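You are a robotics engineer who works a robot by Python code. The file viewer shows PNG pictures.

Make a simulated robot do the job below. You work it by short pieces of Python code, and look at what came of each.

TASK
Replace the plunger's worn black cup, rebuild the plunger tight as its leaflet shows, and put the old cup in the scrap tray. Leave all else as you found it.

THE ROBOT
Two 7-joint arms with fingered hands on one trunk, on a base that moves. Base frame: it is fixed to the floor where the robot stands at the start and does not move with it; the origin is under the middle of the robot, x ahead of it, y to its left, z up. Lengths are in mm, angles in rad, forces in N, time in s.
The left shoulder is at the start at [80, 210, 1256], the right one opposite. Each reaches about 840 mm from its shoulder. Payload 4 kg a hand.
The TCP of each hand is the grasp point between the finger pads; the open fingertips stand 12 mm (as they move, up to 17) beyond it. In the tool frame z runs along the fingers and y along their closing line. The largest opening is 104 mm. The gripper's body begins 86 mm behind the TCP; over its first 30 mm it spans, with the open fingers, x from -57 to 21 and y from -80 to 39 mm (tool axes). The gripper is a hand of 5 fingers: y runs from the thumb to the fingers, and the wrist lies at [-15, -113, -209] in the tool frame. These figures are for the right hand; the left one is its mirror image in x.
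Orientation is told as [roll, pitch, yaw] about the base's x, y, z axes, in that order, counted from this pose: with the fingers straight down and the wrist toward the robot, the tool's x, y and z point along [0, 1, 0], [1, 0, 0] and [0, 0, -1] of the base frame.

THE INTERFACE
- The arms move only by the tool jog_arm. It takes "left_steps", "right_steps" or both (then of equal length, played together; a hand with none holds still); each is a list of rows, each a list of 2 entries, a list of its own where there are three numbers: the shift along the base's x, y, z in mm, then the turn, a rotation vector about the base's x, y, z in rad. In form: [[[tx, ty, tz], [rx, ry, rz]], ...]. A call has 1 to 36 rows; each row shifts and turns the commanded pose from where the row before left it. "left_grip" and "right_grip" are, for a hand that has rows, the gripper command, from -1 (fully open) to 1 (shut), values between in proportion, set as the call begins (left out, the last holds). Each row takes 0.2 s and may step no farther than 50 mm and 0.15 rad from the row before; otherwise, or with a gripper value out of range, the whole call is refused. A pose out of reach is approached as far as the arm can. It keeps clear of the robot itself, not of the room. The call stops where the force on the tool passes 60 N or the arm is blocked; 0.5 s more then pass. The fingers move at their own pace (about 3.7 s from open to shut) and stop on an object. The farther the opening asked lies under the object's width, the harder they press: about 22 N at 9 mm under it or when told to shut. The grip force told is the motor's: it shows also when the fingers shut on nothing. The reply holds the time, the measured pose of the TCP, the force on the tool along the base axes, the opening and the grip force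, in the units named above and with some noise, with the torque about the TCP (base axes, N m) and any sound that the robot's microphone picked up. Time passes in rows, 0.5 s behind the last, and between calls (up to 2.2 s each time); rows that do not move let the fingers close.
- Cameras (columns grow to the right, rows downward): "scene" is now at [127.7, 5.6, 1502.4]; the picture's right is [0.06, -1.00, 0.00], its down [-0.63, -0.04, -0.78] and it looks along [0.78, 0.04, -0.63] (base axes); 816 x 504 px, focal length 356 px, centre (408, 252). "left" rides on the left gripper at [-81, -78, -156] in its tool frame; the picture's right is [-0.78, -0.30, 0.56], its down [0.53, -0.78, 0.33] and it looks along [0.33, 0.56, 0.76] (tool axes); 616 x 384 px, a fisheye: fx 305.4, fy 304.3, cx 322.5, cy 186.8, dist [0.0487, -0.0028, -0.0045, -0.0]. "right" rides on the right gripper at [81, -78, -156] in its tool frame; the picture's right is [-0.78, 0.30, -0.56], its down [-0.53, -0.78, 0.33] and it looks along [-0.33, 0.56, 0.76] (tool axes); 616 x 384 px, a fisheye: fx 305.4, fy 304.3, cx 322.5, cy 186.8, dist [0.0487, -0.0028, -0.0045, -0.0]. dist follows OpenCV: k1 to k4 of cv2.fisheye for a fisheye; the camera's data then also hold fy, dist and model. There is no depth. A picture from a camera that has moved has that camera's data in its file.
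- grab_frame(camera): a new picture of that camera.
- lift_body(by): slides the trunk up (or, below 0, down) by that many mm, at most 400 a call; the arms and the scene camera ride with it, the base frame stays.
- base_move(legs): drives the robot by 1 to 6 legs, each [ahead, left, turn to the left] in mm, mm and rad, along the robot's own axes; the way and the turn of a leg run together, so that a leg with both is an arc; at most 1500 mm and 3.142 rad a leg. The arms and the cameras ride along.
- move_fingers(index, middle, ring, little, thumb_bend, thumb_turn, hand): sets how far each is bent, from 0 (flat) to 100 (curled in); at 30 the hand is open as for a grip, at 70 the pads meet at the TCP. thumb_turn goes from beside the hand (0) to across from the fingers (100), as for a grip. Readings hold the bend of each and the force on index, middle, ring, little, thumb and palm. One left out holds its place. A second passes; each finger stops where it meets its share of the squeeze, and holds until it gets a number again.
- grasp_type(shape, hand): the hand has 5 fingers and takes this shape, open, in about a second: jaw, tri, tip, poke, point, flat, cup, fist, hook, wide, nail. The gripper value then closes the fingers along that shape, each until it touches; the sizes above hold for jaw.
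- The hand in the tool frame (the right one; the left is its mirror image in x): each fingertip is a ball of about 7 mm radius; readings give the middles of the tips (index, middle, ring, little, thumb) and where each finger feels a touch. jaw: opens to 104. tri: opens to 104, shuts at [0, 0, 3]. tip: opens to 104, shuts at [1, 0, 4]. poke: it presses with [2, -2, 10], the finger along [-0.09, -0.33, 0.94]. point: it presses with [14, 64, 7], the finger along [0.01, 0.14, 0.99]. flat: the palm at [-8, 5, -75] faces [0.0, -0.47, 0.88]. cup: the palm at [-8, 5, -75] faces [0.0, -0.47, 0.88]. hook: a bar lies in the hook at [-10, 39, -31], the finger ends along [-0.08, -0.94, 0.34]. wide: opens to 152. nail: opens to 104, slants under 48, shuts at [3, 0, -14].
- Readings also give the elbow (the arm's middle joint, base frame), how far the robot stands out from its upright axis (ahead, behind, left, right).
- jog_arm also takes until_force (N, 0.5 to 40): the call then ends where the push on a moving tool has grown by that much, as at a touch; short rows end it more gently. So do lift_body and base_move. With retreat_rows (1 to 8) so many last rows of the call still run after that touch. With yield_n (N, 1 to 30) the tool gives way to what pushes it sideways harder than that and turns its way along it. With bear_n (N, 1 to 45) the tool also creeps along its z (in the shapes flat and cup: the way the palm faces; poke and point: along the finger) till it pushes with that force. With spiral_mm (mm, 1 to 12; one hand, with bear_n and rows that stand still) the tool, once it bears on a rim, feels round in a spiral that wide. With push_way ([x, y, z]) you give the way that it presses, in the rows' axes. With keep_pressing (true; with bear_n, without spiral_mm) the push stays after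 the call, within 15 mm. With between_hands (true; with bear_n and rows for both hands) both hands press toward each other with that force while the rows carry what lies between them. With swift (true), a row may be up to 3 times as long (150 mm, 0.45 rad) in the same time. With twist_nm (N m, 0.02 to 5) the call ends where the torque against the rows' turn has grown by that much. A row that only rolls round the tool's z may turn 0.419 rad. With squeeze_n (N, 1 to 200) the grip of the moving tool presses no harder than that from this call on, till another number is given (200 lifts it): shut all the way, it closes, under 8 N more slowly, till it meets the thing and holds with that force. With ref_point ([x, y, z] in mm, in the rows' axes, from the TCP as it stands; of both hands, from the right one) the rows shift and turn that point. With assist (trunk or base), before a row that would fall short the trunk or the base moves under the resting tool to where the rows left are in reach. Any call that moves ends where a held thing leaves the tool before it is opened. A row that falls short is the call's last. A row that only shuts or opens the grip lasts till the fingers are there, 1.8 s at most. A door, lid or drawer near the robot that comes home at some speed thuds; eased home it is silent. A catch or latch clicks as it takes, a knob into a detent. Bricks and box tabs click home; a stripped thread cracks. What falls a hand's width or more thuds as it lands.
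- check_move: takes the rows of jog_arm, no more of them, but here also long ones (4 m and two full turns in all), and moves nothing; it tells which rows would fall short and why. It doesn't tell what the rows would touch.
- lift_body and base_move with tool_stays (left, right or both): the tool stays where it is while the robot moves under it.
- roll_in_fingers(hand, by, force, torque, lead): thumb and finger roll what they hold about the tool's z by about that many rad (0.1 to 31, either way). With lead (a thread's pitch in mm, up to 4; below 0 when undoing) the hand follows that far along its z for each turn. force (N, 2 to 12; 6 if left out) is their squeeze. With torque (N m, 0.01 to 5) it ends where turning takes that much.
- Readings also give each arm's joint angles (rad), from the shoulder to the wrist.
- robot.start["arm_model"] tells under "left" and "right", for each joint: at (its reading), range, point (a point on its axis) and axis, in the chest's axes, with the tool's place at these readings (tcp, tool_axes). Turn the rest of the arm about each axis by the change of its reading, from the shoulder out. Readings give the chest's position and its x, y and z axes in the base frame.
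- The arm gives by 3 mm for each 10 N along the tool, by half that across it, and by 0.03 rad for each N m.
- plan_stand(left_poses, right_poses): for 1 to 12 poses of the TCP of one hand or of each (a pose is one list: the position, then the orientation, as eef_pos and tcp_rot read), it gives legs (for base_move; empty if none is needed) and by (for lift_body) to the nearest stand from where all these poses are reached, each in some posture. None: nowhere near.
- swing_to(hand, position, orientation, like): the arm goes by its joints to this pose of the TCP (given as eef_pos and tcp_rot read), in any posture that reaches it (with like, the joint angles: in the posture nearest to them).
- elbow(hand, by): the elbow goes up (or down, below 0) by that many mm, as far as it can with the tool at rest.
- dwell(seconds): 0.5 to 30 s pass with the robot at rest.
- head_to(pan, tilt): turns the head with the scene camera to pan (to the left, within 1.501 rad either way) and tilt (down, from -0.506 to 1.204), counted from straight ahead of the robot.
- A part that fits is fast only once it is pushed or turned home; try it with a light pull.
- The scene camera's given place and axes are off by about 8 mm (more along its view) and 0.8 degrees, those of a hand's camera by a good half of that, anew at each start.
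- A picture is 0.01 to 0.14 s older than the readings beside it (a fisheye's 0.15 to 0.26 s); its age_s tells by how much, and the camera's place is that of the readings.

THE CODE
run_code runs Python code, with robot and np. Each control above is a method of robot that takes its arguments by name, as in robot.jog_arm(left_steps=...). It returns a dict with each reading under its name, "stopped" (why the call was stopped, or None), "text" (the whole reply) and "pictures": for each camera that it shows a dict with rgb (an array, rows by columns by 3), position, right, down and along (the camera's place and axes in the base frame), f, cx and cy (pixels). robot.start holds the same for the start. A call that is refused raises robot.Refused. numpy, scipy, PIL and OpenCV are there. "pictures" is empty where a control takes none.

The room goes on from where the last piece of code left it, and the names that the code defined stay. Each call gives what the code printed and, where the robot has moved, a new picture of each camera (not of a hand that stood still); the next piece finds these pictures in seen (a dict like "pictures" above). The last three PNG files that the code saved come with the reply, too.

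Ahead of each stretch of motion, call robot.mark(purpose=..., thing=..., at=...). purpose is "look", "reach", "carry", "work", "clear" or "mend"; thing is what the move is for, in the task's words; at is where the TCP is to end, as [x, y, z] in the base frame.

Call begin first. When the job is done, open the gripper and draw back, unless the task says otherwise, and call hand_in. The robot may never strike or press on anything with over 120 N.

Request:
begin()

```text
The code runs in /workdir/runs/start0.
time_s: 0.0
left_eef_pos: [538.8, 275.1, 1070.2]
left_tcp_rot: [0.0, 0.002, -0.001]
left_contact_force: [-0.1, -0.1, 0.5]
left_torque: [-0.02, -0.01, 0.03]
left_grip_width: 103.6
left_finger_force: 0.0
left_shape: jaw
left_bend: [30.0, 30.0, 30.0, 30.0, 30.0, 97.0]
left_finger forces: [0.0, 0.1, 0.1, 0.0, 0.0, 0.0]
left_fingertips: [[-5.7, 58.5, 2.7], [11.0, 59.0, 4.3], [27.9, 59.9, -0.4], [42.4, 57.4, -18.9], [-0.4, -59.0, 2.6]]
left_joint angles: [0.248, 0.763, -0.023, 1.754, 0.159, -1.876, -0.129]
left_elbow: [266.9, 257.2, 1027.4]
right_eef_pos: [460.8, -175.0, 1057.8]
right_tcp_rot: [-0.001, 0.003, 0.001]
right_contact_force: [0.4, -0.1, -0.8]
right_torque: [0.0, 0.03, -0.03]
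right_grip_width: 103.5
right_finger_force: 0.1
right_shape: jaw
right_bend: [30.0, 30.0, 30.0, 30.0, 30.0, 97.0]
right_finger forces: [0.0, 0.1, 0.1, 0.0, 0.1, 0.0]
right_fingertips: [[6.4, 58.3, 3.0], [-11.5, 58.7, 3.8], [-28.1, 58.3, 0.3], [-43.1, 57.0, -19.6], [0.4, -59.0, 2.0]]
right_joint angles: [0.105, 0.578, -0.209, 2.093, 0.054, -2.014, 0.148]
right_elbow: [226.4, -230.6, 996.0]
trunk travel left (down, up): [-631.0, 209.0]
robot x, y, heading: [0.7, -1.0, -0.0]
stands out: [616.0, 270.0, 338.0, 281.0]
chest position: [3.2, -0.3, 1257.4]
chest axes: [[1.0, 0.0, -0.0026], [0.0, 1.0, -0.0003], [0.0026, 0.0003, 1.0]]
head pan, tilt: [0.056, 0.677]
at 0 s; pictures: scene, right, left
```

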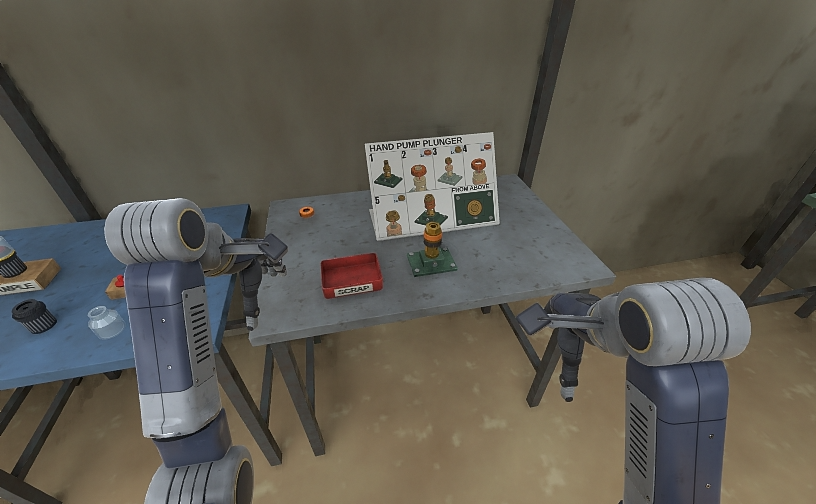

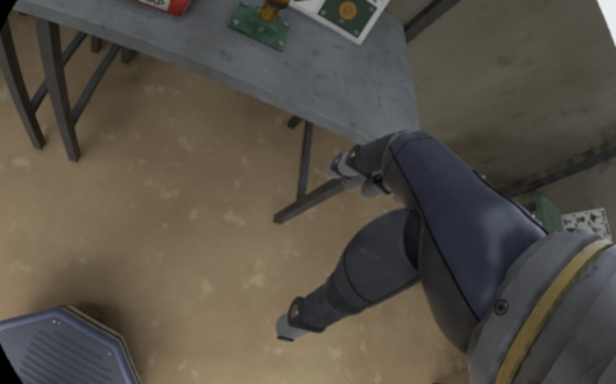

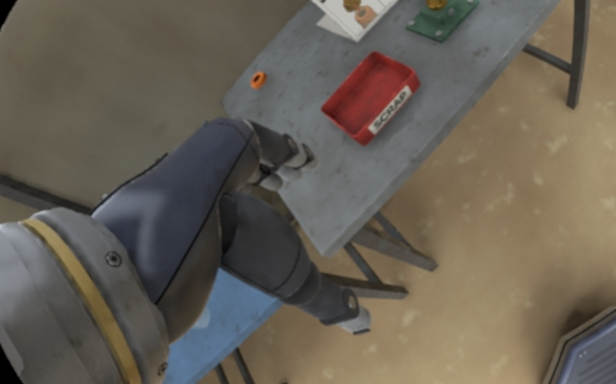

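```python
from PIL import Image
import cv2
print(robot.start.keys())
P=robot.start['pictures']
for k,v in P.items():
    print(k,{a:(b if a!='rgb' else b.shape) for a,b in v.items()})
def crop(p,box,s,name):
    im=Image.fromarray(p['rgb'] if isinstance(p,dict) else p).crop(box)
    im=im.resize((int(im.width*s),int(im.height*s)),Image.BICUBIC); im.save(name)
crop(P['scene'],(355,120,515,290),7,'a.png')
crop(P['scene'],(240,160,480,350),5,'b.png')
print(robot.start['arm_model'])
```

```text
dict_keys(['stopped', 'text', 'time_s', 'left_eef_pos', 'left_tcp_rot', 'left_contact_force', 'left_torque', 'left_grip_width', 'left_finger_force', 'left_shape', 'left_bend', 'left_finger forces', 'left_fingertips', 'left_joint angles', 'left_elbow', 'right_eef_pos', 'right_tcp_rot', 'right_contact_force', 'right_torque', 'right_grip_width', 'right_finger_force', 'right_shape', 'right_bend', 'right_finger forces', 'right_fingertips', 'right_joint angles', 'right_elbow', 'trunk travel left (down, up)', 'robot x, y, heading', 'stands out', 'chest position', 'chest axes', 'head pan, tilt', 'pictures', 'arm_model'])
scene {'position': array([ 127.7,    5.6, 1502.4]), 'right': array([ 5.580e-02, -9.984e-01,  1.000e-04]), 'down': array([-0.6283, -0.0352, -0.7772]), 'along': array([ 0.776 ,  0.0433, -0.6292]), 'f': 356.0, 'cx': 408.0, 'cy': 252.0, 'age_s': 0.018, 'rgb': (504, 816, 3)}
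right {'position': array([ 383.9,  -94.4, 1213. ]), 'right': array([ 0.2979, -0.7758,  0.5563]), 'down': array([-0.7763, -0.536 , -0.3318]), 'along': array([ 0.5555, -0.3331, -0.7619]), 'f': 305.4, 'cx': 322.5, 'cy': 186.8, 'fy': 304.3, 'dist': array([ 0.0487, -0.0028, -0.0045, -0.    ]), 'model': 'fisheye', 'age_s': 0.193, 'rgb': (384, 616, 3)}
left {'position': array([ 462.1,  194.7, 1225.1]), 'right': array([-0.2968, -0.7763, -0.5561]), 'down': array([-0.777 ,  0.5348, -0.3321]), 'along': array([ 0.5551,  0.3336, -0.7619]), 'f': 305.4, 'cx': 322.5, 'cy': 186.8, 'fy': 304.3, 'dist': array([ 0.0487, -0.0028, -0.0045, -0.    ]), 'model': 'fisheye', 'age_s': 0.238, 'rgb': (384, 616, 3)}
{'left': {'at': [0.24801, 0.76253, -0.02234, 1.75371, 0.15882, -1.87693, -0.12863], 'range': [[-1.8675, 1.8675], [-1.15192, 2.16421], [-2.56563, 2.56563], [0.03491, 2.56563], [-2.86234, 2.86234], [-2.00713, 2.00713], [-3.00197, 3.00197]], 'point': [[76.5, 209.7, 70.4], [76.7, 209.7, 0.4], [137.1, 225.0, -64.6], [264.1, 257.5, -229.9], [303.1, 265.3, -140.2], [419.5, 290.2, 25.4], [461.8, 290.2, -30.3]], 'axis': [[-0.0026, -0.0003, 1.0], [0.2455, -0.9694, 0.0004], [-0.6715, -0.1698, 0.7213], [0.2298, -0.9731, -0.0151], [-0.5706, -0.1221, -0.8121], [0.1021, -0.9918, 0.0773], [-0.6051, -0.0002, 0.7962]], 'slides': [False, False, False, False, False, False, False], 'tcp': [533.8, 275.3, -183.3], 'tool_axes': [[0.0, 1.0, 0.0003], [1.0, 0.0, 0.0041], [0.0041, 0.0003, -1.0]]}, 'right': {'at': [0.10542, 0.5784, -0.20996, 2.09282, 0.05323, -2.01428, 0.14765], 'range': [[-1.8675, 1.8675], [-1.15192, 2.16421], [-2.56563, 2.56563], [0.03491, 2.56563], [-2.86234, 2.86234], [-2.00713, 2.00713], [-3.00197, 3.00197]], 'point': [[76.5, -210.3, 70.2], [76.7, -210.3, 0.2], [125.8, -215.5, -75.0], [223.8, -229.9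, -261.3], [249.3, -217.3, -167.4], [341.4, -190.1, 12.5], [383.8, -190.1, -43.2]], 'axis': [[0.0026, 0.0003, -1.0], [-0.1052, -0.9945, -0.0005], [0.5459, -0.0573, -0.8359], [0.0703, -0.991, 0.1138], [0.4516, 0.1334, 0.8822], [0.1176, -0.989, 0.0893], [0.6051, 0.0, -0.7962]], 'slides': [False, False, False, False, False, False, False], 'tcp': [455.8, -175.1, -196.2], 'tool_axes': [[-0.0005, 1.0, -0.0004], [1.0, 0.0005, 0.0041], [0.0041, -0.0004, -1.0]]}}
at 0 s; pictures: a.png, b.png
```

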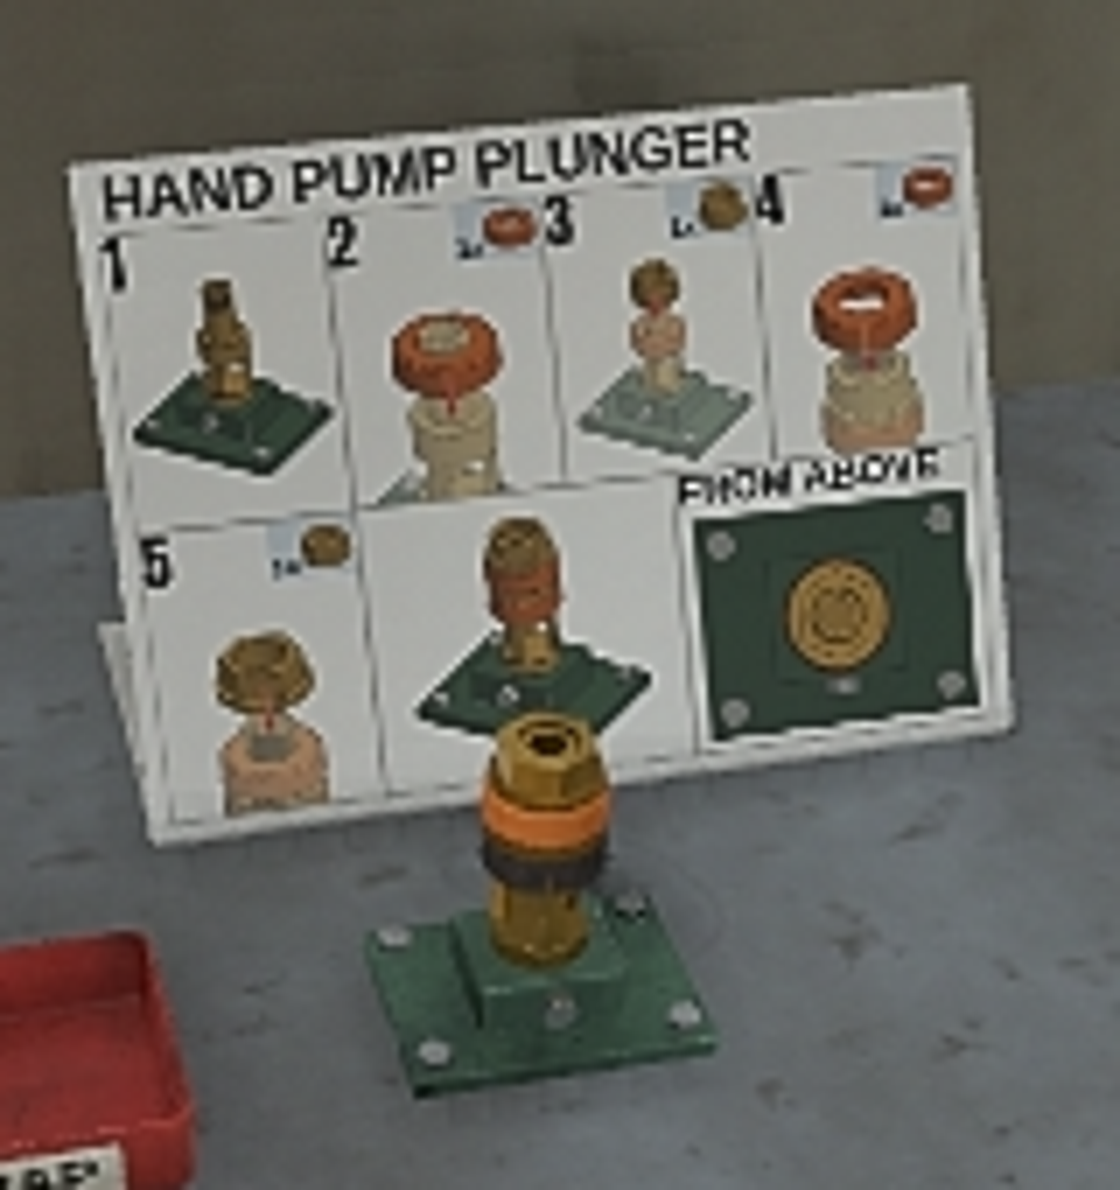

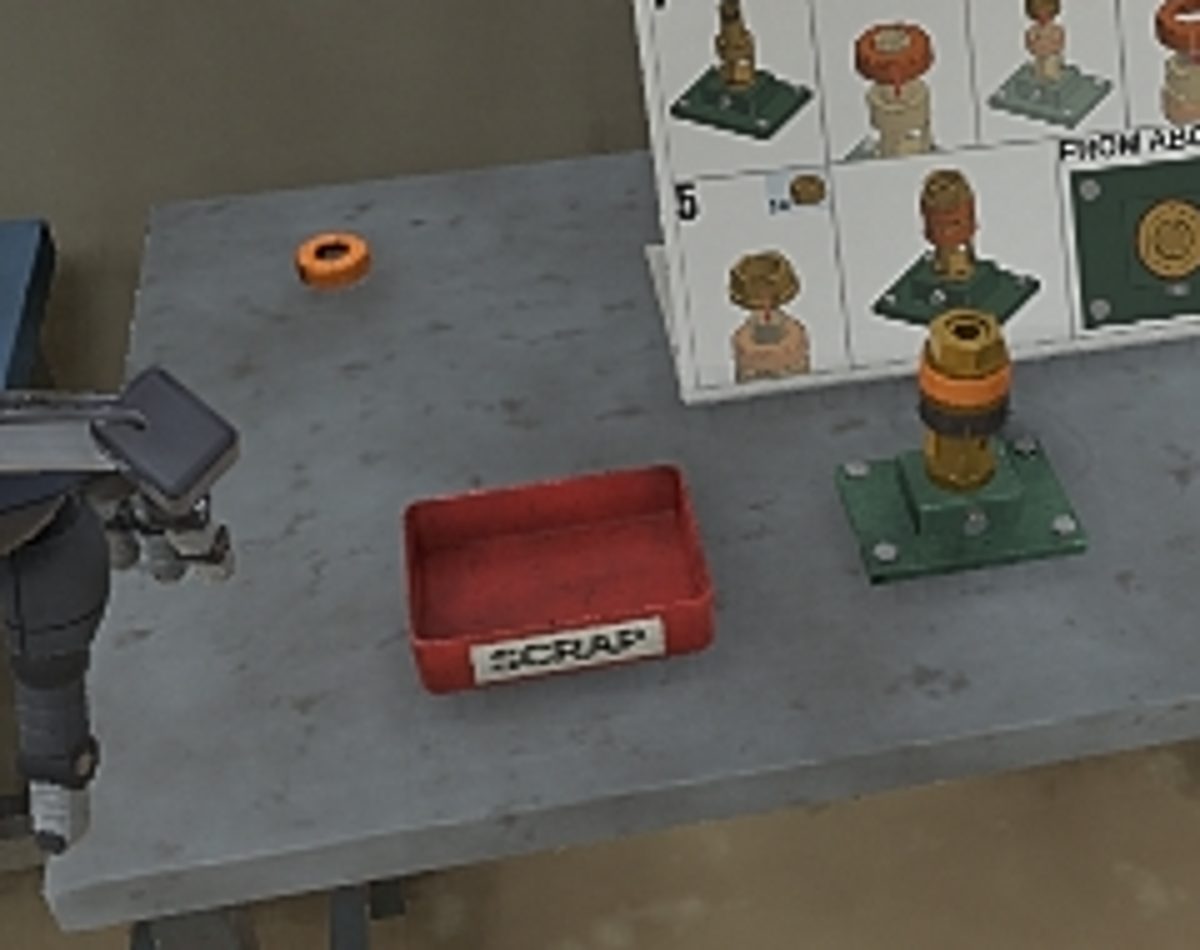

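```python
def ray(p,u,v):
    if p.get('model')=='fisheye':
        K=np.array([[p['f'],0,p['cx']],[0,p['fy'],p['cy']],[0,0,1.]])
        x,y=cv2.fisheye.undistortPoints(np.array([[[u,v]]],float),K,np.array(p['dist'],float))[0,0]
    else:
        x=(u-p['cx'])/p['f'];y=(v-p['cy'])/p['f']
    d=x*np.array(p['right'])+y*np.array(p['down'])+np.array(p['along'])
    return np.array(p['position'],float),d/np.linalg.norm(d)
def proj(p,X):
    X=np.atleast_2d(np.array(X,float))-p['position']
    c=np.stack([X@p['right'],X@p['down'],X@p['along']],1)
    if p.get('model')=='fisheye':
        r=np.hypot(c[:,0],c[:,1]);th=np.arctan2(r,c[:,2]);k=p['dist']
        td=th*(1+k[0]*th**2+k[1]*th**4+k[2]*th**6+k[3]*th**8)
        return np.stack([p['f']*td*c[:,0]/r+p['cx'],p['fy']*td*c[:,1]/r+p['cy']],1)
    return np.stack([p['f']*c[:,0]/c[:,2]+p['cx'],p['f']*c[:,1]/c[:,2]+p['cy']],1)
def tri(*rs):
    A=np.zeros((3,3));b=np.zeros(3)
    for o,d in rs:
        M=np.eye(3)-np.outer(d,d);A+=M;b+=M@o
    X=np.linalg.solve(A,b)
    return X.round(1),[round(float(np.linalg.norm(np.cross(X-o,d))),1) for o,d in rs]
def onz(p,u,v,z):
    o,d=ray(p,u,v);return (o+d*(z-o[2])/d[2]).round(1)
crop(P['left'],(230,0,500,160),4,'a.png')
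crop(P['right'],(130,0,420,100),4,'b.png')
S0=P['scene']
print('cup',tri(ray(S0,306.5,211),ray(P['left'],258,80)))
```

```text
cup (array([1292.3,  473.6,  750.1]), [4.5, 4.5])
at 0 s; pictures: a.png, b.png
```

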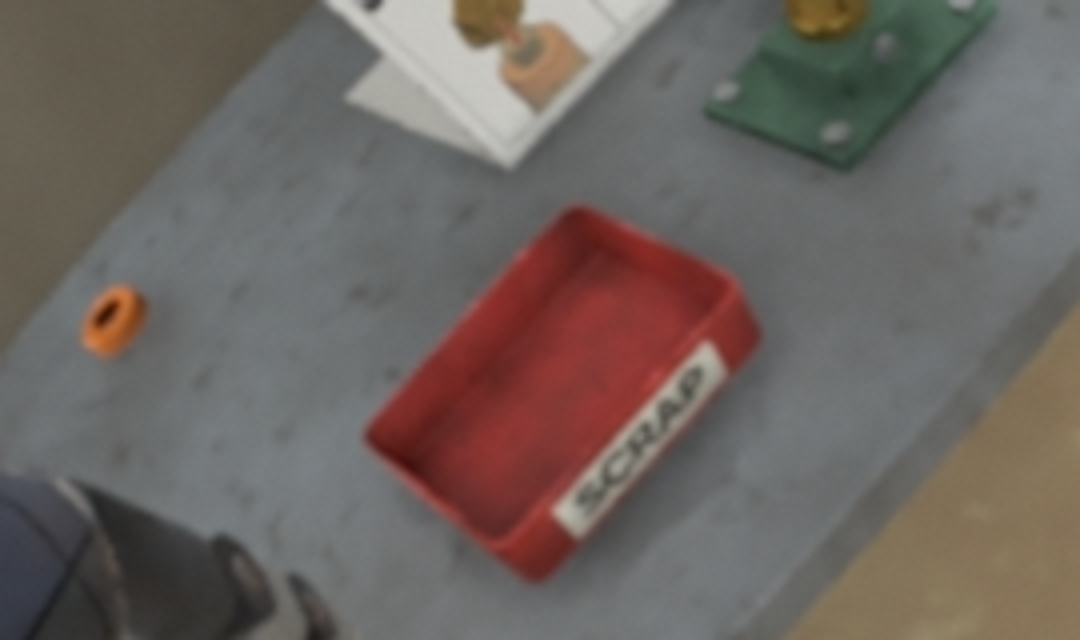

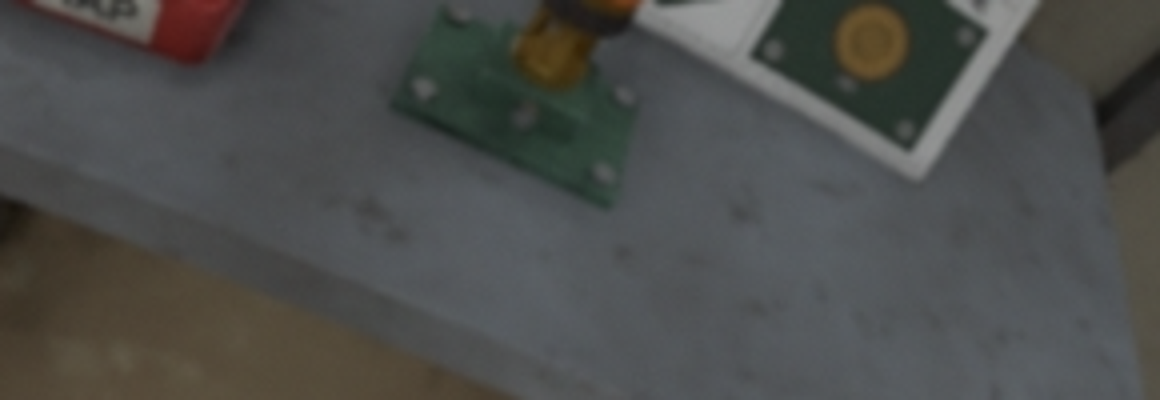

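```python
L0,R0=P['left'],P['right']
def c(x,y,box,s): return (box[0]+x/s-0.5,box[1]+y/s-0.5)
sb=lambda x,y:c(x,y,(355,120),7)
sb2=lambda x,y:c(x,y,(240,160),5)
lb=lambda x,y:c(x,y,(230,0),4)
rb=lambda x,y:c(x,y,(130,0),4)
print('bolt FL',tri(ray(S0,*sb(434,1052)),ray(L0,*lb(836,132)),ray(R0,*rb(424,89))))
print('bolt FR',tri(ray(S0,*sb(684,1014)),ray(L0,*lb(962,2)),ray(R0,*rb(603,172))))
print('bolt BL',tri(ray(S0,*sb(394,936)),ray(L0,*lb(726,91)),ray(R0,*rb(459,13))))
print('bolt BR',tri(ray(S0,*sb(632,905)),ray(R0,*rb(625,94))))
print('screw',tri(ray(S0,*sb(560,1008)),ray(L0,*lb(886,46)),ray(R0,*rb(524,114))))
print('leaf BL',tri(ray(S0,*sb(155,845)),ray(L0,*lb(510,168))))
print('leaf BR',tri(ray(S0,*sb(1012,730)),ray(R0,*rb(920,182))))
print('tray',tri(ray(S0,*sb2(712,645)),ray(L0,*lb(762,338)),ray(R0,*rb(198,66))))
for z in (760,780):
  print(z)
  for n,(u,v) in dict(FL=(250,337),FR=(614,276),BL=(270,201),BR=(517,174),cup=(306.5,213),trayFL=(325,298),trayFR=(382,289)).items(): print(n,onz(S0,u,v,z))
```

```text
bolt FL (array([907.6,  33.6, 804.7]), [9.5, 6.1, 8.1])
bolt FR (array([938.8, -69.6, 803.7]), [12.1, 4.7, 9.7])
bolt BL (array([978.9,  54.8, 807.3]), [10.3, 6.0, 8.4])
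bolt BR (array([925. , -51.1, 864.9]), [7.1, 7.1])
screw (array([929.4, -17. , 812.8]), [11.4, 6.4, 9.5])
leaf BL (array([1107.5,  169.6,  758.8]), [2.4, 2.4])
leaf BR (array([1103.9, -227. ,  835.7]), [12.7, 12.7])
tray (array([837.8, 127.3, 792.1]), [8.5, 6.0, 6.4])
760
FL [675.5 441.1 760. ]
FR [ 962.  -579.1  760. ]
BL [1338.1  629.7  760. ]
BR [1633.5 -406.4  760. ]
cup [1258.8  458.4  760. ]
trayFL [821.4 281.9 760. ]
trayFR [866.6 123.3 760. ]
780
FL [660.7 429.4 780. ]
FR [ 939.6 -563.4  780. ]
BL [1305.5  612.9  780. ]
BR [1592.9 -395.3  780. ]
cup [1228.3  446.2  780. ]
trayFL [802.7 274.4 780. ]
trayFR [846.7 120.1 780. ]
at 0 s; pictures: none, as the robot has not moved
```

```python
from scipy.spatial.transform import Rotation as Rot
from scipy.optimize import least_squares
h=0.274;n=np.array([np.cos(h),np.sin(h),0]);t=np.array([-np.sin(h),np.cos(h),0])
for nm,(u,v,z) in dict(legL=(322,455,0),legR=(531,406,0),leg2=(277,464,0),legRb=(487,313,0),FL=(250,337,790),FR=(614,276,790),cup=(306.5,212,798),nut=(433,226,915)).items():
    X=onz(S0,u,v,z);print(nm,X,round(X@n),round(X@t))
AM=robot.start['arm_model']
R0T=np.array([[0,1,0],[1,0,0],[0,0,-1.]]).T
def toolR(rpy): return Rot.from_euler('xyz',rpy).as_matrix()@R0T
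def fk(hand,q):
    m=AM[hand];p=np.array(m['tcp'],float);R=np.array(m['tool_axes']).T
    for i in range(6,-1,-1):
        r=Rot.from_rotvec(np.array(m['axis'][i])*(q[i]-m['at'][i])).as_matrix();o=np.array(m['point'][i])
        p=o+r@(p-o);R=r@R
    return p,R
def ik(hand,p,rpy,q0=None):
    m=AM[hand];rg=np.array(m['range']);R=toolR(rpy)
    q0=np.clip(m['at'] if q0 is None else q0,rg[:,0]+.03,rg[:,1]-.03)
    def f(q):
        a,b=fk(hand,q);return np.r_[a-p,300*Rot.from_matrix(b@R.T).as_rotvec(),0.5*(q-q0)]
    s=least_squares(f,q0,bounds=(rg[:,0]+.02,rg[:,1]-.02))
    return s.x.round(2),round(float(np.linalg.norm(s.fun[:6])),1)
for dz in (-450,-400,-350,-300,-250):
    print(dz,[(x,ik('left',np.array([x,220,dz]),[0,0,0])[1]) for x in (700,730,760,790,820)])
for dz in (-400,-350,-300,-250,-200):
    print(dz,[(x,ik('right',np.array([x,-140,dz]),[0,0,0])[1]) for x in (300,350,400,450,500)])
print(robot.plan_stand(left_poses=[[1205,436,800,0,0,h],[955,-10,900,0,0,h-0.5]],right_poses=[[955,-10,900,0,0,h],[955,-10,960,0,0,h]])['text'])
```

```text
legL [694. 376.   0.] 770 174
legR [ 942.4 -487.6    0. ] 775 -724
leg2 [652.3 541.8   0. ] 775 345
legRb [1469.2 -357.6    0. ] 1318 -742
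FL [653.4 423.5 790. ] 744 231
FR [ 928.3 -555.5  790. ] 743 -786
cup [1207.5  437.   798. ] 1281 94
nut [975.1 -19.3 915. ] 934 -282
-450 [(700, 0.0), (730, 0.0), (760, 18.5), (790, 43.4), (820, 68.6)]
-400 [(700, 0.0), (730, 0.0), (760, 2.5), (790, 27.6), (820, 53.0)]
-350 [(700, 0.0), (730, 0.0), (760, 0.0), (790, 15.6), (820, 40.9)]
-300 [(700, 0.0), (730, 0.0), (760, 0.0), (790, 7.2), (820, 32.4)]
-250 [(700, 0.0), (730, 0.0), (760, 0.0), (790, 2.6), (820, 27.5)]
-400 [(300, 0.0), (350, 0.0), (400, 0.0), (450, 0.0), (500, 0.0)]
-350 [(300, 0.0), (350, 0.0), (400, 0.0), (450, 0.0), (500, 0.0)]
-300 [(300, 0.0), (350, 0.0), (400, 0.0), (450, 0.0), (500, 0.0)]
-250 [(300, 7.2), (350, 0.0), (400, 0.0), (450, 0.0), (500, 0.0)]
-200 [(300, 11.8), (350, 0.0), (400, 0.0), (450, 0.0), (500, 0.0)]
legs: [[600.0, 75.0, 0.0]]
by: -100.0
at 0 s; pictures: scene
```

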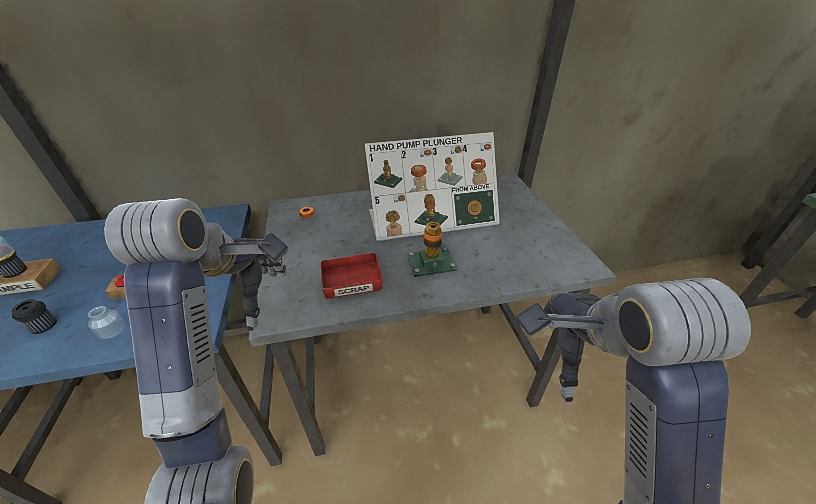

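```python
def leg_to(cur,xy,hd):
    th=hd-cur[2];d=Rot.from_euler('z',-cur[2]).apply([xy[0]-cur[0],xy[1]-cur[1],0])[:2]
    if abs(th)<1e-4: return [float(d[0]),float(d[1]),0.]
    M=np.array([[np.sin(th),-(1-np.cos(th))],[1-np.cos(th),np.sin(th)]])/th
    a=np.linalg.solve(M,d);return [float(a[0]),float(a[1]),float(th)]
def show(r,hand=None):
    ks=['stopped','time_s']
    for hd in ([hand] if hand else ['left','right']):
        ks+=[hd+'_'+k for k in ('eef_pos','tcp_rot','contact_force','torque','grip_width','finger_force','finger forces')]
    print({k:r.get(k) for k in ks})
g=n*320+t*-160
robot.mark(purpose='reach',thing='plunger',at=(g+n*461+t*-175+[0,0,1058]).round().tolist())
r=robot.base_move(legs=[leg_to(robot.start['robot x, y, heading'],g,h)])
print(r['text'])
```

```text
time_s: 2.7
left_eef_pos: [801.5, 346.2, 1071.0]
left_tcp_rot: [0.0, 0.0, 0.276]
left_contact_force: [-0.9, 0.1, 0.9]
left_torque: [0.01, 0.0, 0.04]
left_grip_width: 103.6
left_finger_force: 0.0
left_shape: jaw
left_bend: [30.0, 30.0, 30.0, 30.0, 30.0, 97.0]
left_finger forces: [0.0, 0.0, 0.0, 0.1, 0.1, 0.0]
left_fingertips: [[-5.7, 58.5, 2.7], [11.0, 59.0, 4.3], [27.9, 59.9, -0.4], [42.4, 57.4, -18.9], [-0.4, -59.0, 2.6]]
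left_joint angles: [0.248, 0.763, -0.023, 1.758, 0.159, -1.88, -0.129]
left_elbow: [548.8, 257.2, 1024.4]
right_eef_pos: [849.9, -107.1, 1057.6]
right_tcp_rot: [-0.001, 0.0, 0.278]
right_contact_force: [0.1, 0.1, -0.1]
right_torque: [-0.03, -0.01, 0.0]
right_grip_width: 103.5
right_finger_force: 0.1
right_shape: jaw
right_bend: [30.0, 30.0, 30.0, 30.0, 30.0, 97.0]
right_finger forces: [0.0, 0.0, 0.1, 0.0, 0.1, 0.0]
right_fingertips: [[6.4, 58.3, 3.0], [-11.5, 58.7, 3.8], [-28.1, 58.3, 0.3], [-43.1, 57.0, -19.6], [0.4, -59.0, 2.0]]
right_joint angles: [0.105, 0.579, -0.209, 2.096, 0.054, -2.018, 0.148]
right_elbow: [640.1, -225.5, 995.7]
trunk travel left (down, up): [-631.0, 209.0]
robot x, y, heading: [359.4, -64.8, 0.277]
stands out: [613.0, 270.0, 339.0, 280.0]
chest position: [361.6, -63.8, 1255.8]
chest axes: [[0.962, 0.273, -0.001], [-0.273, 0.962, -0.0004], [0.0008, 0.0007, 1.0]]
head pan, tilt: [0.056, 0.677]
at 3 s; pictures: scene, right, left
```

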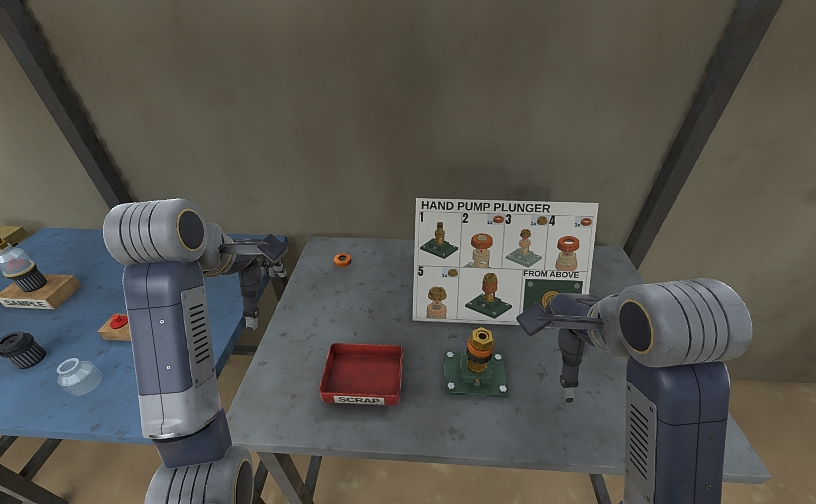

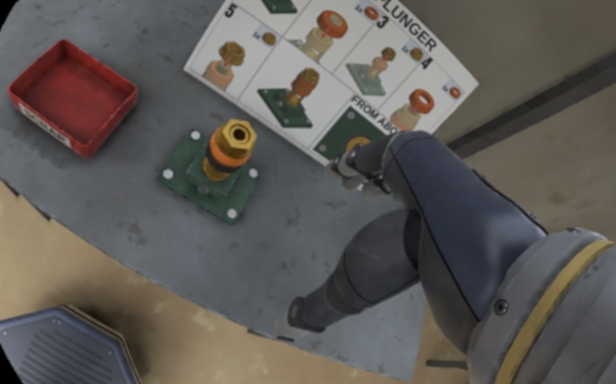

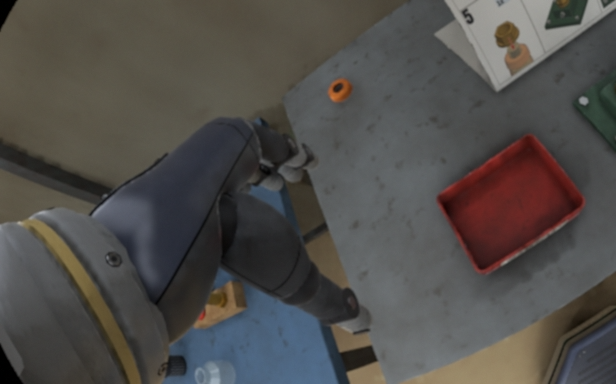

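```python
def grab(cam,N=6):
    ps=[robot.grab_frame(camera=cam)['pictures'][cam] for i in range(N)]
    p=dict(ps[-1]);p['rgb']=np.mean([q['rgb'].astype(float) for q in ps],0).round().astype(np.uint8)
    for k in ('position','right','down','along'): p[k]=np.mean([q[k] for q in ps],0)
    return p
def crop(p,box,s,name,gain=1.0):
    a=p['rgb'] if isinstance(p,dict) else p
    a=(255*(a/255.)**(1/gain)).astype(np.uint8)
    im=Image.fromarray(a).crop(box)
    im=im.resize((int(im.width*s),int(im.height*s)),Image.LANCZOS); im.save(name)
S1,R1,L1=grab('scene'),grab('right'),grab('left')
crop(S1,(405,190,605,330),7,'a.png')
crop(S1,(430,315,530,405),10,'b.png',1.2)
crop(R1,(150,0,480,235),4,'c.png',1.2)
```

```text
at 3 s; pictures: a.png, b.png, c.png
```

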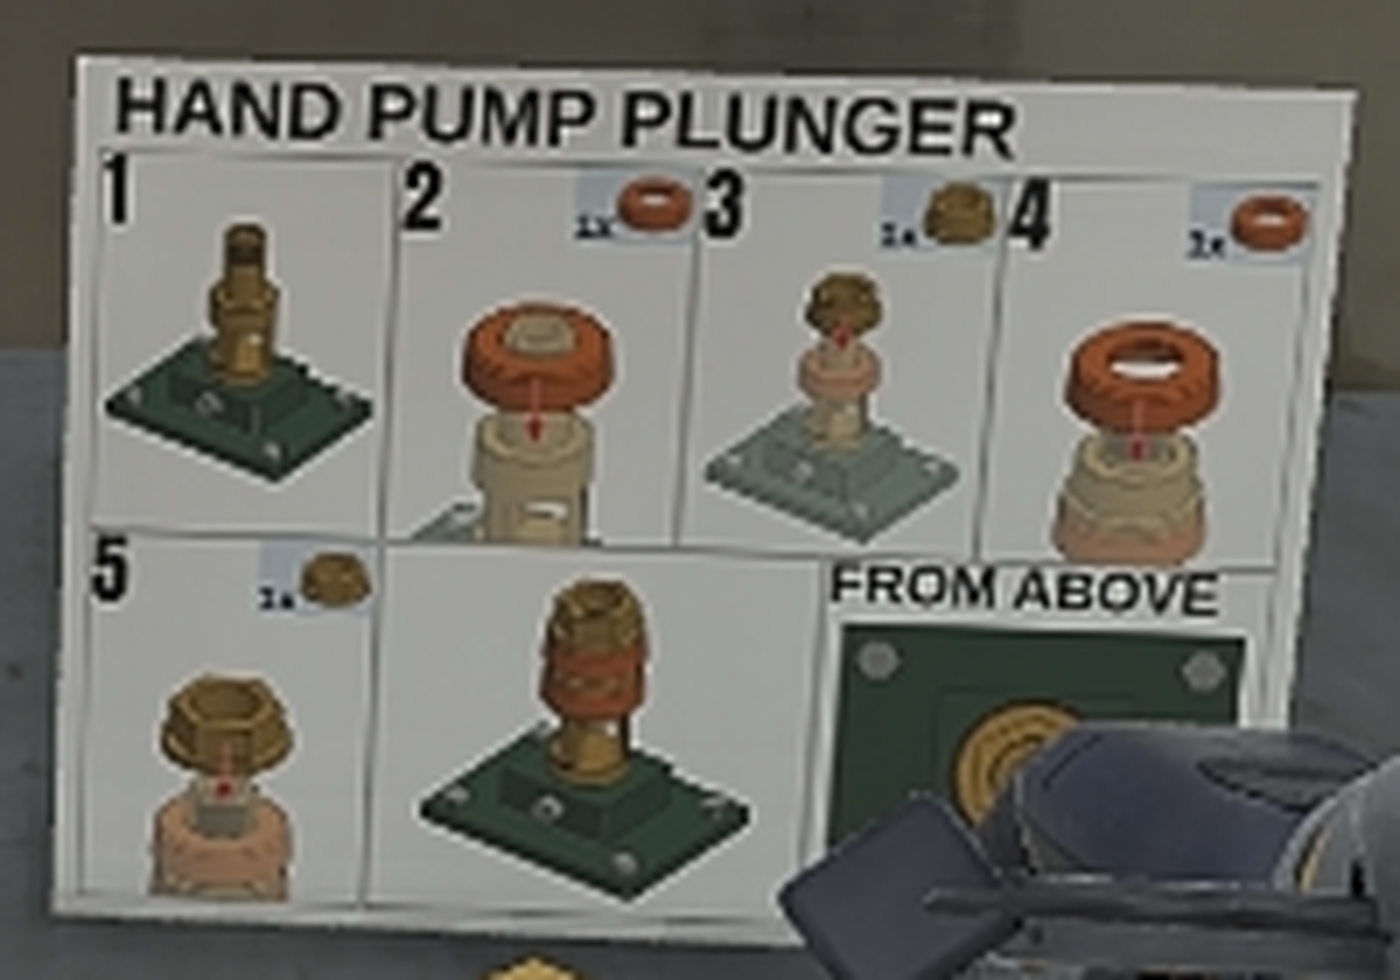

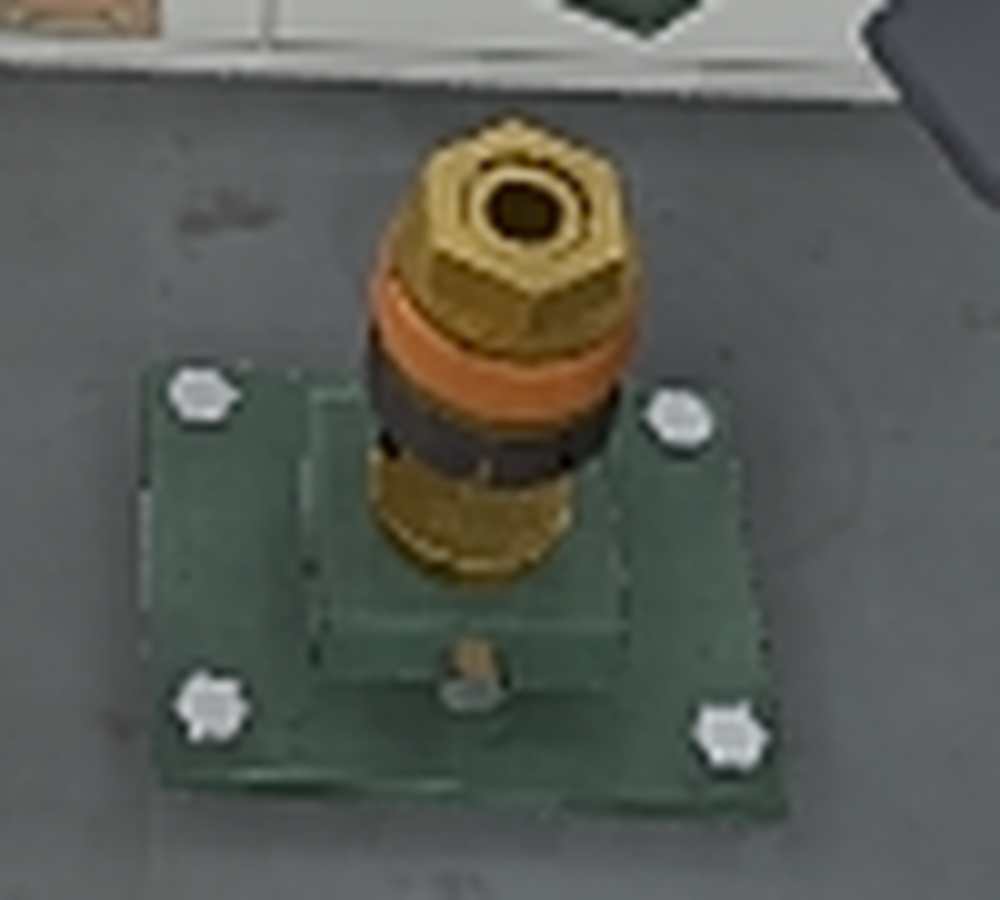

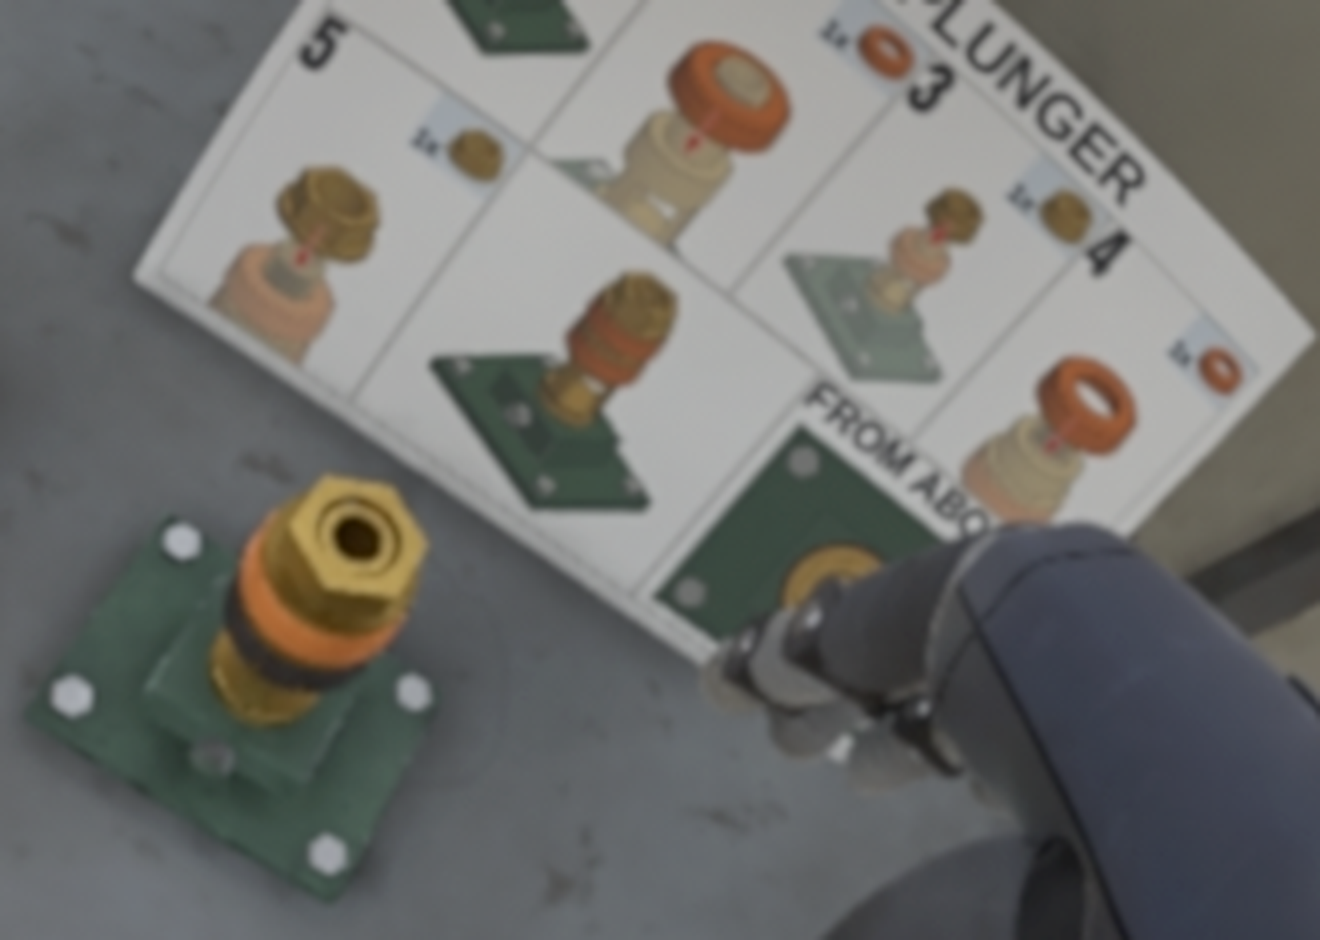

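```python
crop(S1,(310,240,420,415),7,'a.png',1.2)
crop(L1,(310,20,616,290),4,'b.png',1.2)
def blob(p,u,v,rad=4,sign=1):
    g=p['rgb'].astype(float).min(2) if sign>0 else -p['rgb'].astype(float).max(2)
    for it in range(3):
        yy,xx=np.mgrid[int(round(v))-rad:int(round(v))+rad+1,int(round(u))-rad:int(round(u))+rad+1]
        w=g[yy,xx];m=np.hypot(xx-u,yy-v)<=rad
        w=np.clip(w-(w[m].max()+w[m].min())/2,0,(w[m].max()-w[m].min())*.3)*m
        u,v=(w*xx).sum()/w.sum(),(w*yy).sum()/w.sum()
    return round(u,2),round(v,2)
s1a=lambda x,y:c(x,y,(405,190),7); s1b=lambda x,y:c(x,y,(430,315),10); r1c=lambda x,y:c(x,y,(150,0),4)
OBS=[]  # (cam, picture, stand, name, uv)
def add(cam,p,st,**k):
    for a,b in k.items(): OBS.append((cam,p,st,a,np.array(b,float)))
add('scene',S0,0,FL=sb(434,1052),FR=sb(684,1014),BL=sb(394,936),BR=sb(632,905),hole=sb(547,740),lBL=sb(152,847),lBR=sb(1015,732),lTL=sb(68,165),lTR=sb(968,84),cup=sb2(334,249))
add('left',L0,0,FL=lb(836,132),BL=lb(726,91),lBL=lb(510,170),cup=lb(108,314))
add('right',R0,0,FL=rb(424,89),FR=rb(603,172),BL=rb(459,13),BR=rb(625,94),lBR=rb(920,184))
add('scene',S1,1,FL=s1b(211,706),FR=s1b(731,736),BL=s1b(201,394),BR=s1b(680,417),hole=s1b(524,210),lBL=s1a(53,915),lTL=s1a(77,56),lTR=s1a(1357,92))
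add('right',R1,1,FL=r1c(72,696),FR=r1c(327,854),BL=r1c(182,540),BR=r1c(413,691),hole=r1c(357,537),lBL=r1c(131,277),lTR=r1c(1318,335))
print(blob(L1,584,101,6))
```

```text
(np.float64(583.22), np.float64(100.28))
at 3 s; pictures: a.png, b.png
```

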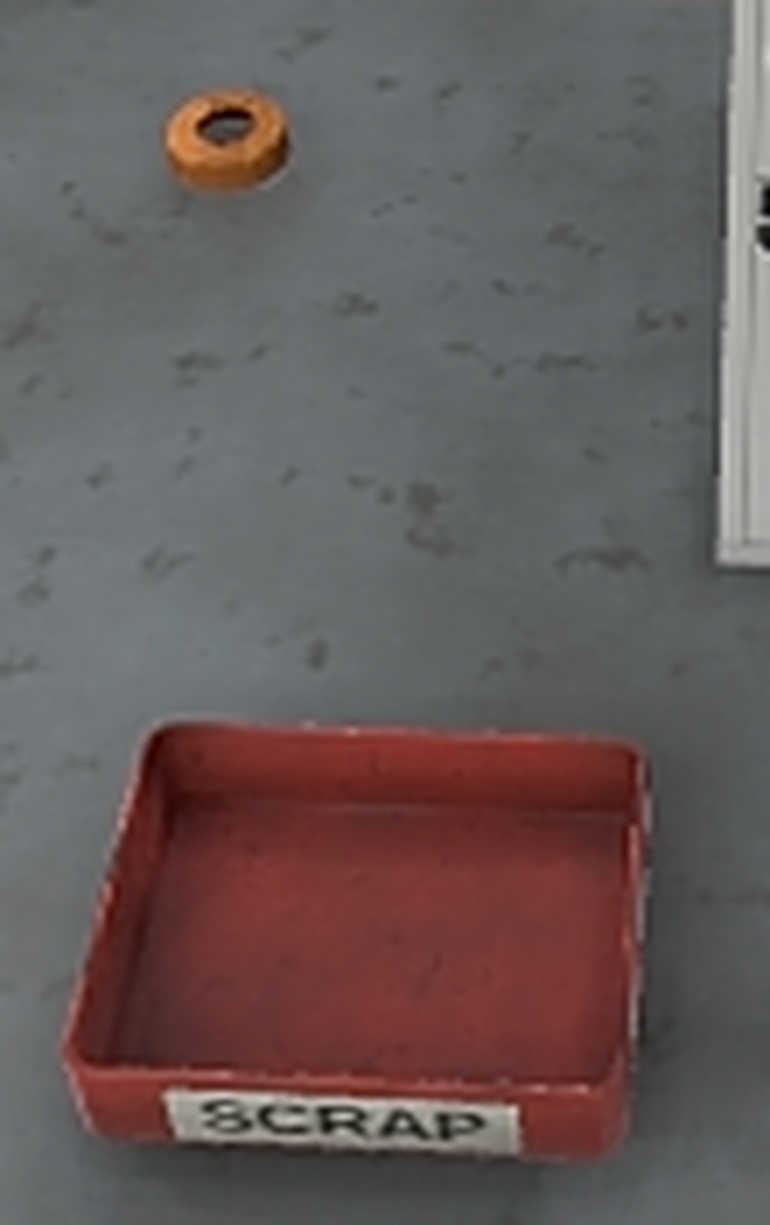

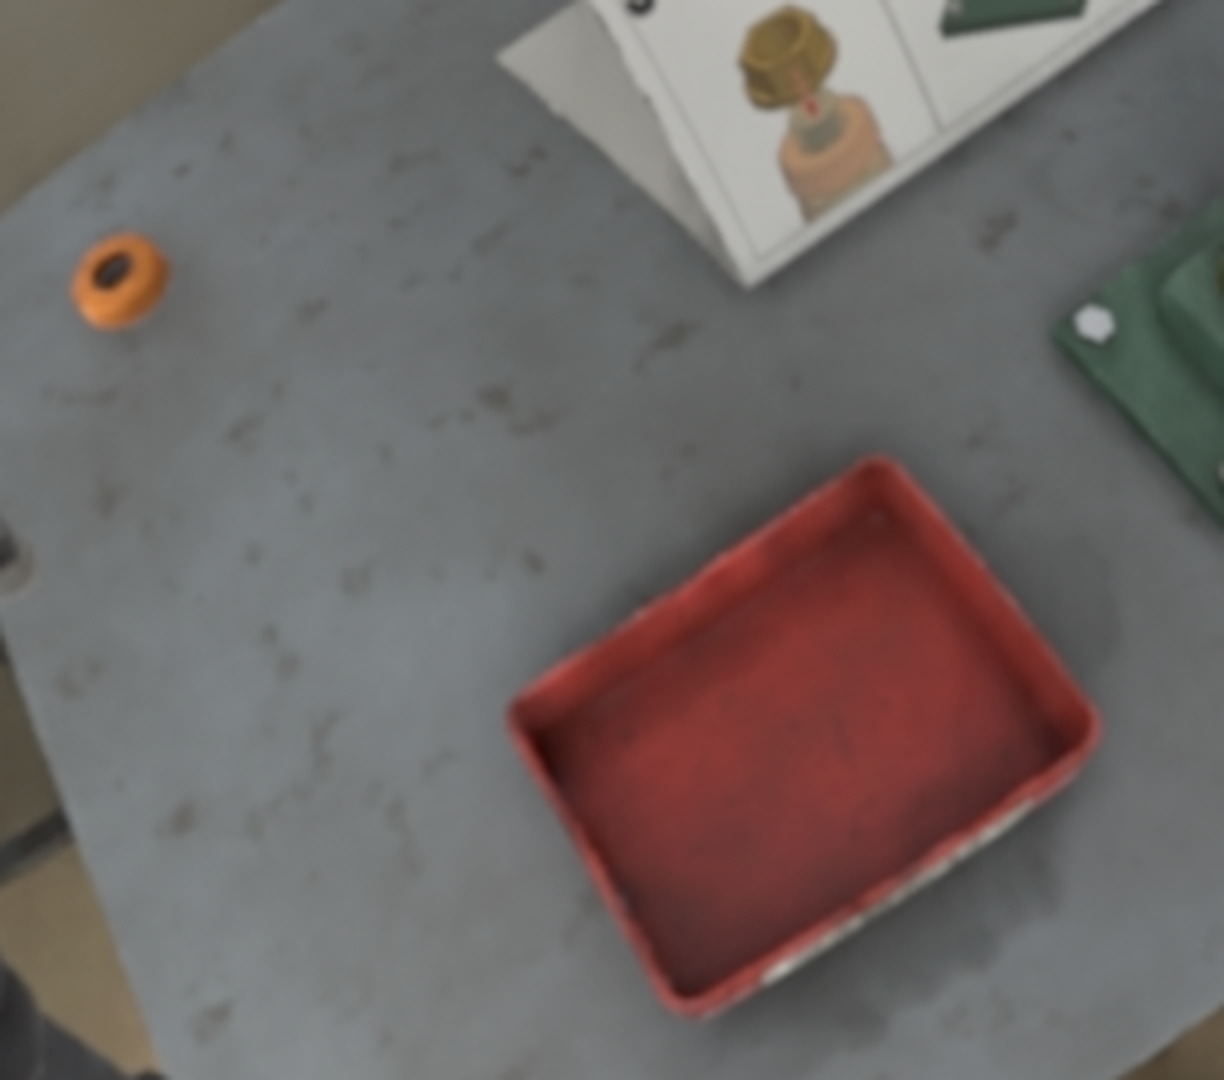

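```python
s1c=lambda x,y:c(x,y,(310,240),7); l1b=lambda x,y:c(x,y,(310,20),4)
add('scene',S1,1,cup=s1c(224,126),t1=s1c(422,497),t2=s1c(317,653),t3=s1c(386,84),t4=s1c(356,304),t5=s1b(230,214),trBR=s1c(644,744),trBL=s1c(152,729),trFL=s1c(72,1062),trFR=s1c(615,1086))
add('left',L1,1,cup=l1b(112,269),t1=l1b(494,398),t2=l1b(532,562),t3=l1b(182,169),t4=l1b(311,310),t5=l1b(997,230),BL=(583.22,100.28),lBL=l1b(748,290),trBR=l1b(879,458),trBL=l1b(511,715),trFL=l1b(690,1010),trFR=l1b(1098,724))
add('right',R1,1,t5=r1c(267,464),t6=r1c(68,230))
add('scene',S1,1,t6=s1c(615,556));add('left',L1,1,t6=l1b(672,335))
CAMS=['scene','left','right']
CAL={k:np.zeros(6) for k in CAMS}
def corr(p,cam,cal=None,dp=None):
    e=(CAL if cal is None else cal)[cam]
    M=np.stack([p['right'],p['down'],p['along']],1);U,_,Vt=np.linalg.svd(M);M=U@Vt
    q=dict(p);q['position']=np.array(p['position'])+M@e[:3];M2=M@Rot.from_rotvec(e[3:]).as_matrix()
    if dp is not None:
        q['position']=q['position']+dp[:3];M2=Rot.from_rotvec(dp[3:]).as_matrix()@M2
    q['right'],q['down'],q['along']=M2.T
    return q
PTS={}
def bundle(verbose=True):
    names=sorted({o[3] for o in OBS if sum(1 for x in OBS if x[3]==o[3])>1})
    X0=[PTS[nm] if nm in PTS else tri(*[ray(corr(o[1],o[0]),*o[4]) for o in OBS if o[3]==nm])[0] for nm in names]
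    pics=[]
    for o in OBS:
        if not any(o[1] is q[1] for q in pics): pics.append((o[0],o[1]))
    grp=[(cam,p,[names.index(o[3]) for o in OBS if o[1] is p and o[3] in names],np.array([o[4] for o in OBS if o[1] is p and o[3] in names])) for cam,p in pics]
    sig=np.r_[[6,6,9],[.01]*3,[3,3,5],[.006]*3,[3,3,5],[.006]*3];ps=np.r_[[.5]*3,[.001]*3]
    npic=len(grp)
    def un(x):
        return {k:(x[:18]*sig)[6*i:6*i+6] for i,k in enumerate(CAMS)},x[18],x[19:19+6*npic].reshape(-1,6)*ps,x[19+6*npic:].reshape(-1,3)
    def f(x,raw=False):
        cal,zt,dp,X=un(x);res=[]
        for j,(cam,p,idx,uv) in enumerate(grp): res.append((proj(corr(p,cam,cal,dp[j]),X[idx])-uv).ravel())
        if raw: return res
        ex=[(X[i,2]-zt)/.3 for i,nm in enumerate(names) if nm[0]=='t' and nm[1].isdigit()]
        b=[X[names.index(k),2] for k in ('FL','FR','BL','BR')];ex+=list((np.array(b)-np.mean(b))/.3)
        return np.r_[np.concatenate(res)/.4,x[:18],x[19:19+6*npic],ex]
    s=least_squares(f,np.r_[np.concatenate([CAL[k] for k in CAMS])/sig,790,np.zeros(6*npic),np.ravel(X0)],loss='soft_l1',f_scale=2)
    cal,zt,dp,X=un(s.x);CAL.update(cal);PTS.update(dict(zip(names,X)));PTS['zt']=zt
    sd=np.sqrt(np.diag(np.linalg.inv(s.jac.T@s.jac)))
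    if verbose:
        for k in CAMS: print(k,cal[k][:3].round(1),cal[k][3:].round(4))
        print('zt',round(zt,1),round(sd[18],1),'rms',[(g[0][0],round(float(np.sqrt(np.mean(r**2))),2)) for g,r in zip(grp,f(s.x,True))])
        for nm,x,e in zip(names,X,sd[19+6*npic:].reshape(-1,3)):
            if not(nm[0]=='t' and nm[1].isdigit()): print(nm,x.round(1),'nt',round(x@n,1),round(x@t,1),'sd',e.round(1))
bundle()
for uv in ((227,447),(600,464)): X=onz(corr(S1,'scene'),*uv,PTS['zt']);print(X@n,X@t)
```

```text
scene [-2.6 -0.  22.3] [ 0.0029 -0.0114 -0.0018]
left [ 2.5  1.5 -3.1] [-0.0022 -0.0026 -0.0008]
right [ 1.5 -1.3 -2.5] [0.0014 0.0015 0.0106]
zt 801.1 4.1 rms [('s', 0.17), ('l', 0.25), ('r', 0.24), ('s', 0.18), ('r', 0.09), ('l', 0.14)]
BL [974.9  59.2 814.1] nt 954.5 -206.8 sd [3.  2.9 3.9]
BR [1004.   -42.2  814.1] nt 955.2 -312.3 sd [3.4 3.1 3.9]
FL [901.7  38.2 814.1] nt 878.4 -207.2 sd [2.9 2.8 3.9]
FR [930.5 -63.1 814.2] nt 878.7 -312.5 sd [3.2 3.1 3.9]
cup [1195.7  444.8  816.3] nt 1271.5 104.7 sd [5.5 3.3 5.5]
hole [948.9  -2.2 936.3] nt 912.9 -258.9 sd [3.6 2.8 4.5]
lBL [1048.1  173.6  802.1] nt 1055.9 -116.5 sd [3.2 2.8 4.1]
lBR [1158.9 -229.6  805.8] nt 1053.6 -534.6 sd [16.8  5.2 10.9]
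lTL [1189.   214.3 1066.3] nt 1202.6 -115.4 sd [8.5 3.5 5.5]
lTR [1293.8 -185.3 1071.1] nt 1195.4 -528.5 sd [8.7 4.  5. ]
trBL [893.2 307.6 844. ] nt 943.2 54.5 sd [3.1 2.6 5.4]
trBR [942.6 162.4 836.6] nt 951.4 -98.7 sd [3.2 2.6 4.6]
trFL [786.3 273.2 844.1] nt 830.9 50.2 sd [2.5 2.4 4.7]
trFR [834.3 129.2 837.4] nt 838.1 -101.4 sd [2.8 2.6 4.2]
734.979763131561 204.972187837947
750.9069235829794 -467.5240765085212
at 3 s; pictures: none, as the robot has not moved
```

```python
robot.mark(purpose='look',thing='plunger',at=[850,-107,1058])
r=robot.head_to(pan=0.0,tilt=1.02)
print(r['stopped'],r['pictures'].keys())
```

```text
None dict_keys([])
at 4 s; pictures: scene
```

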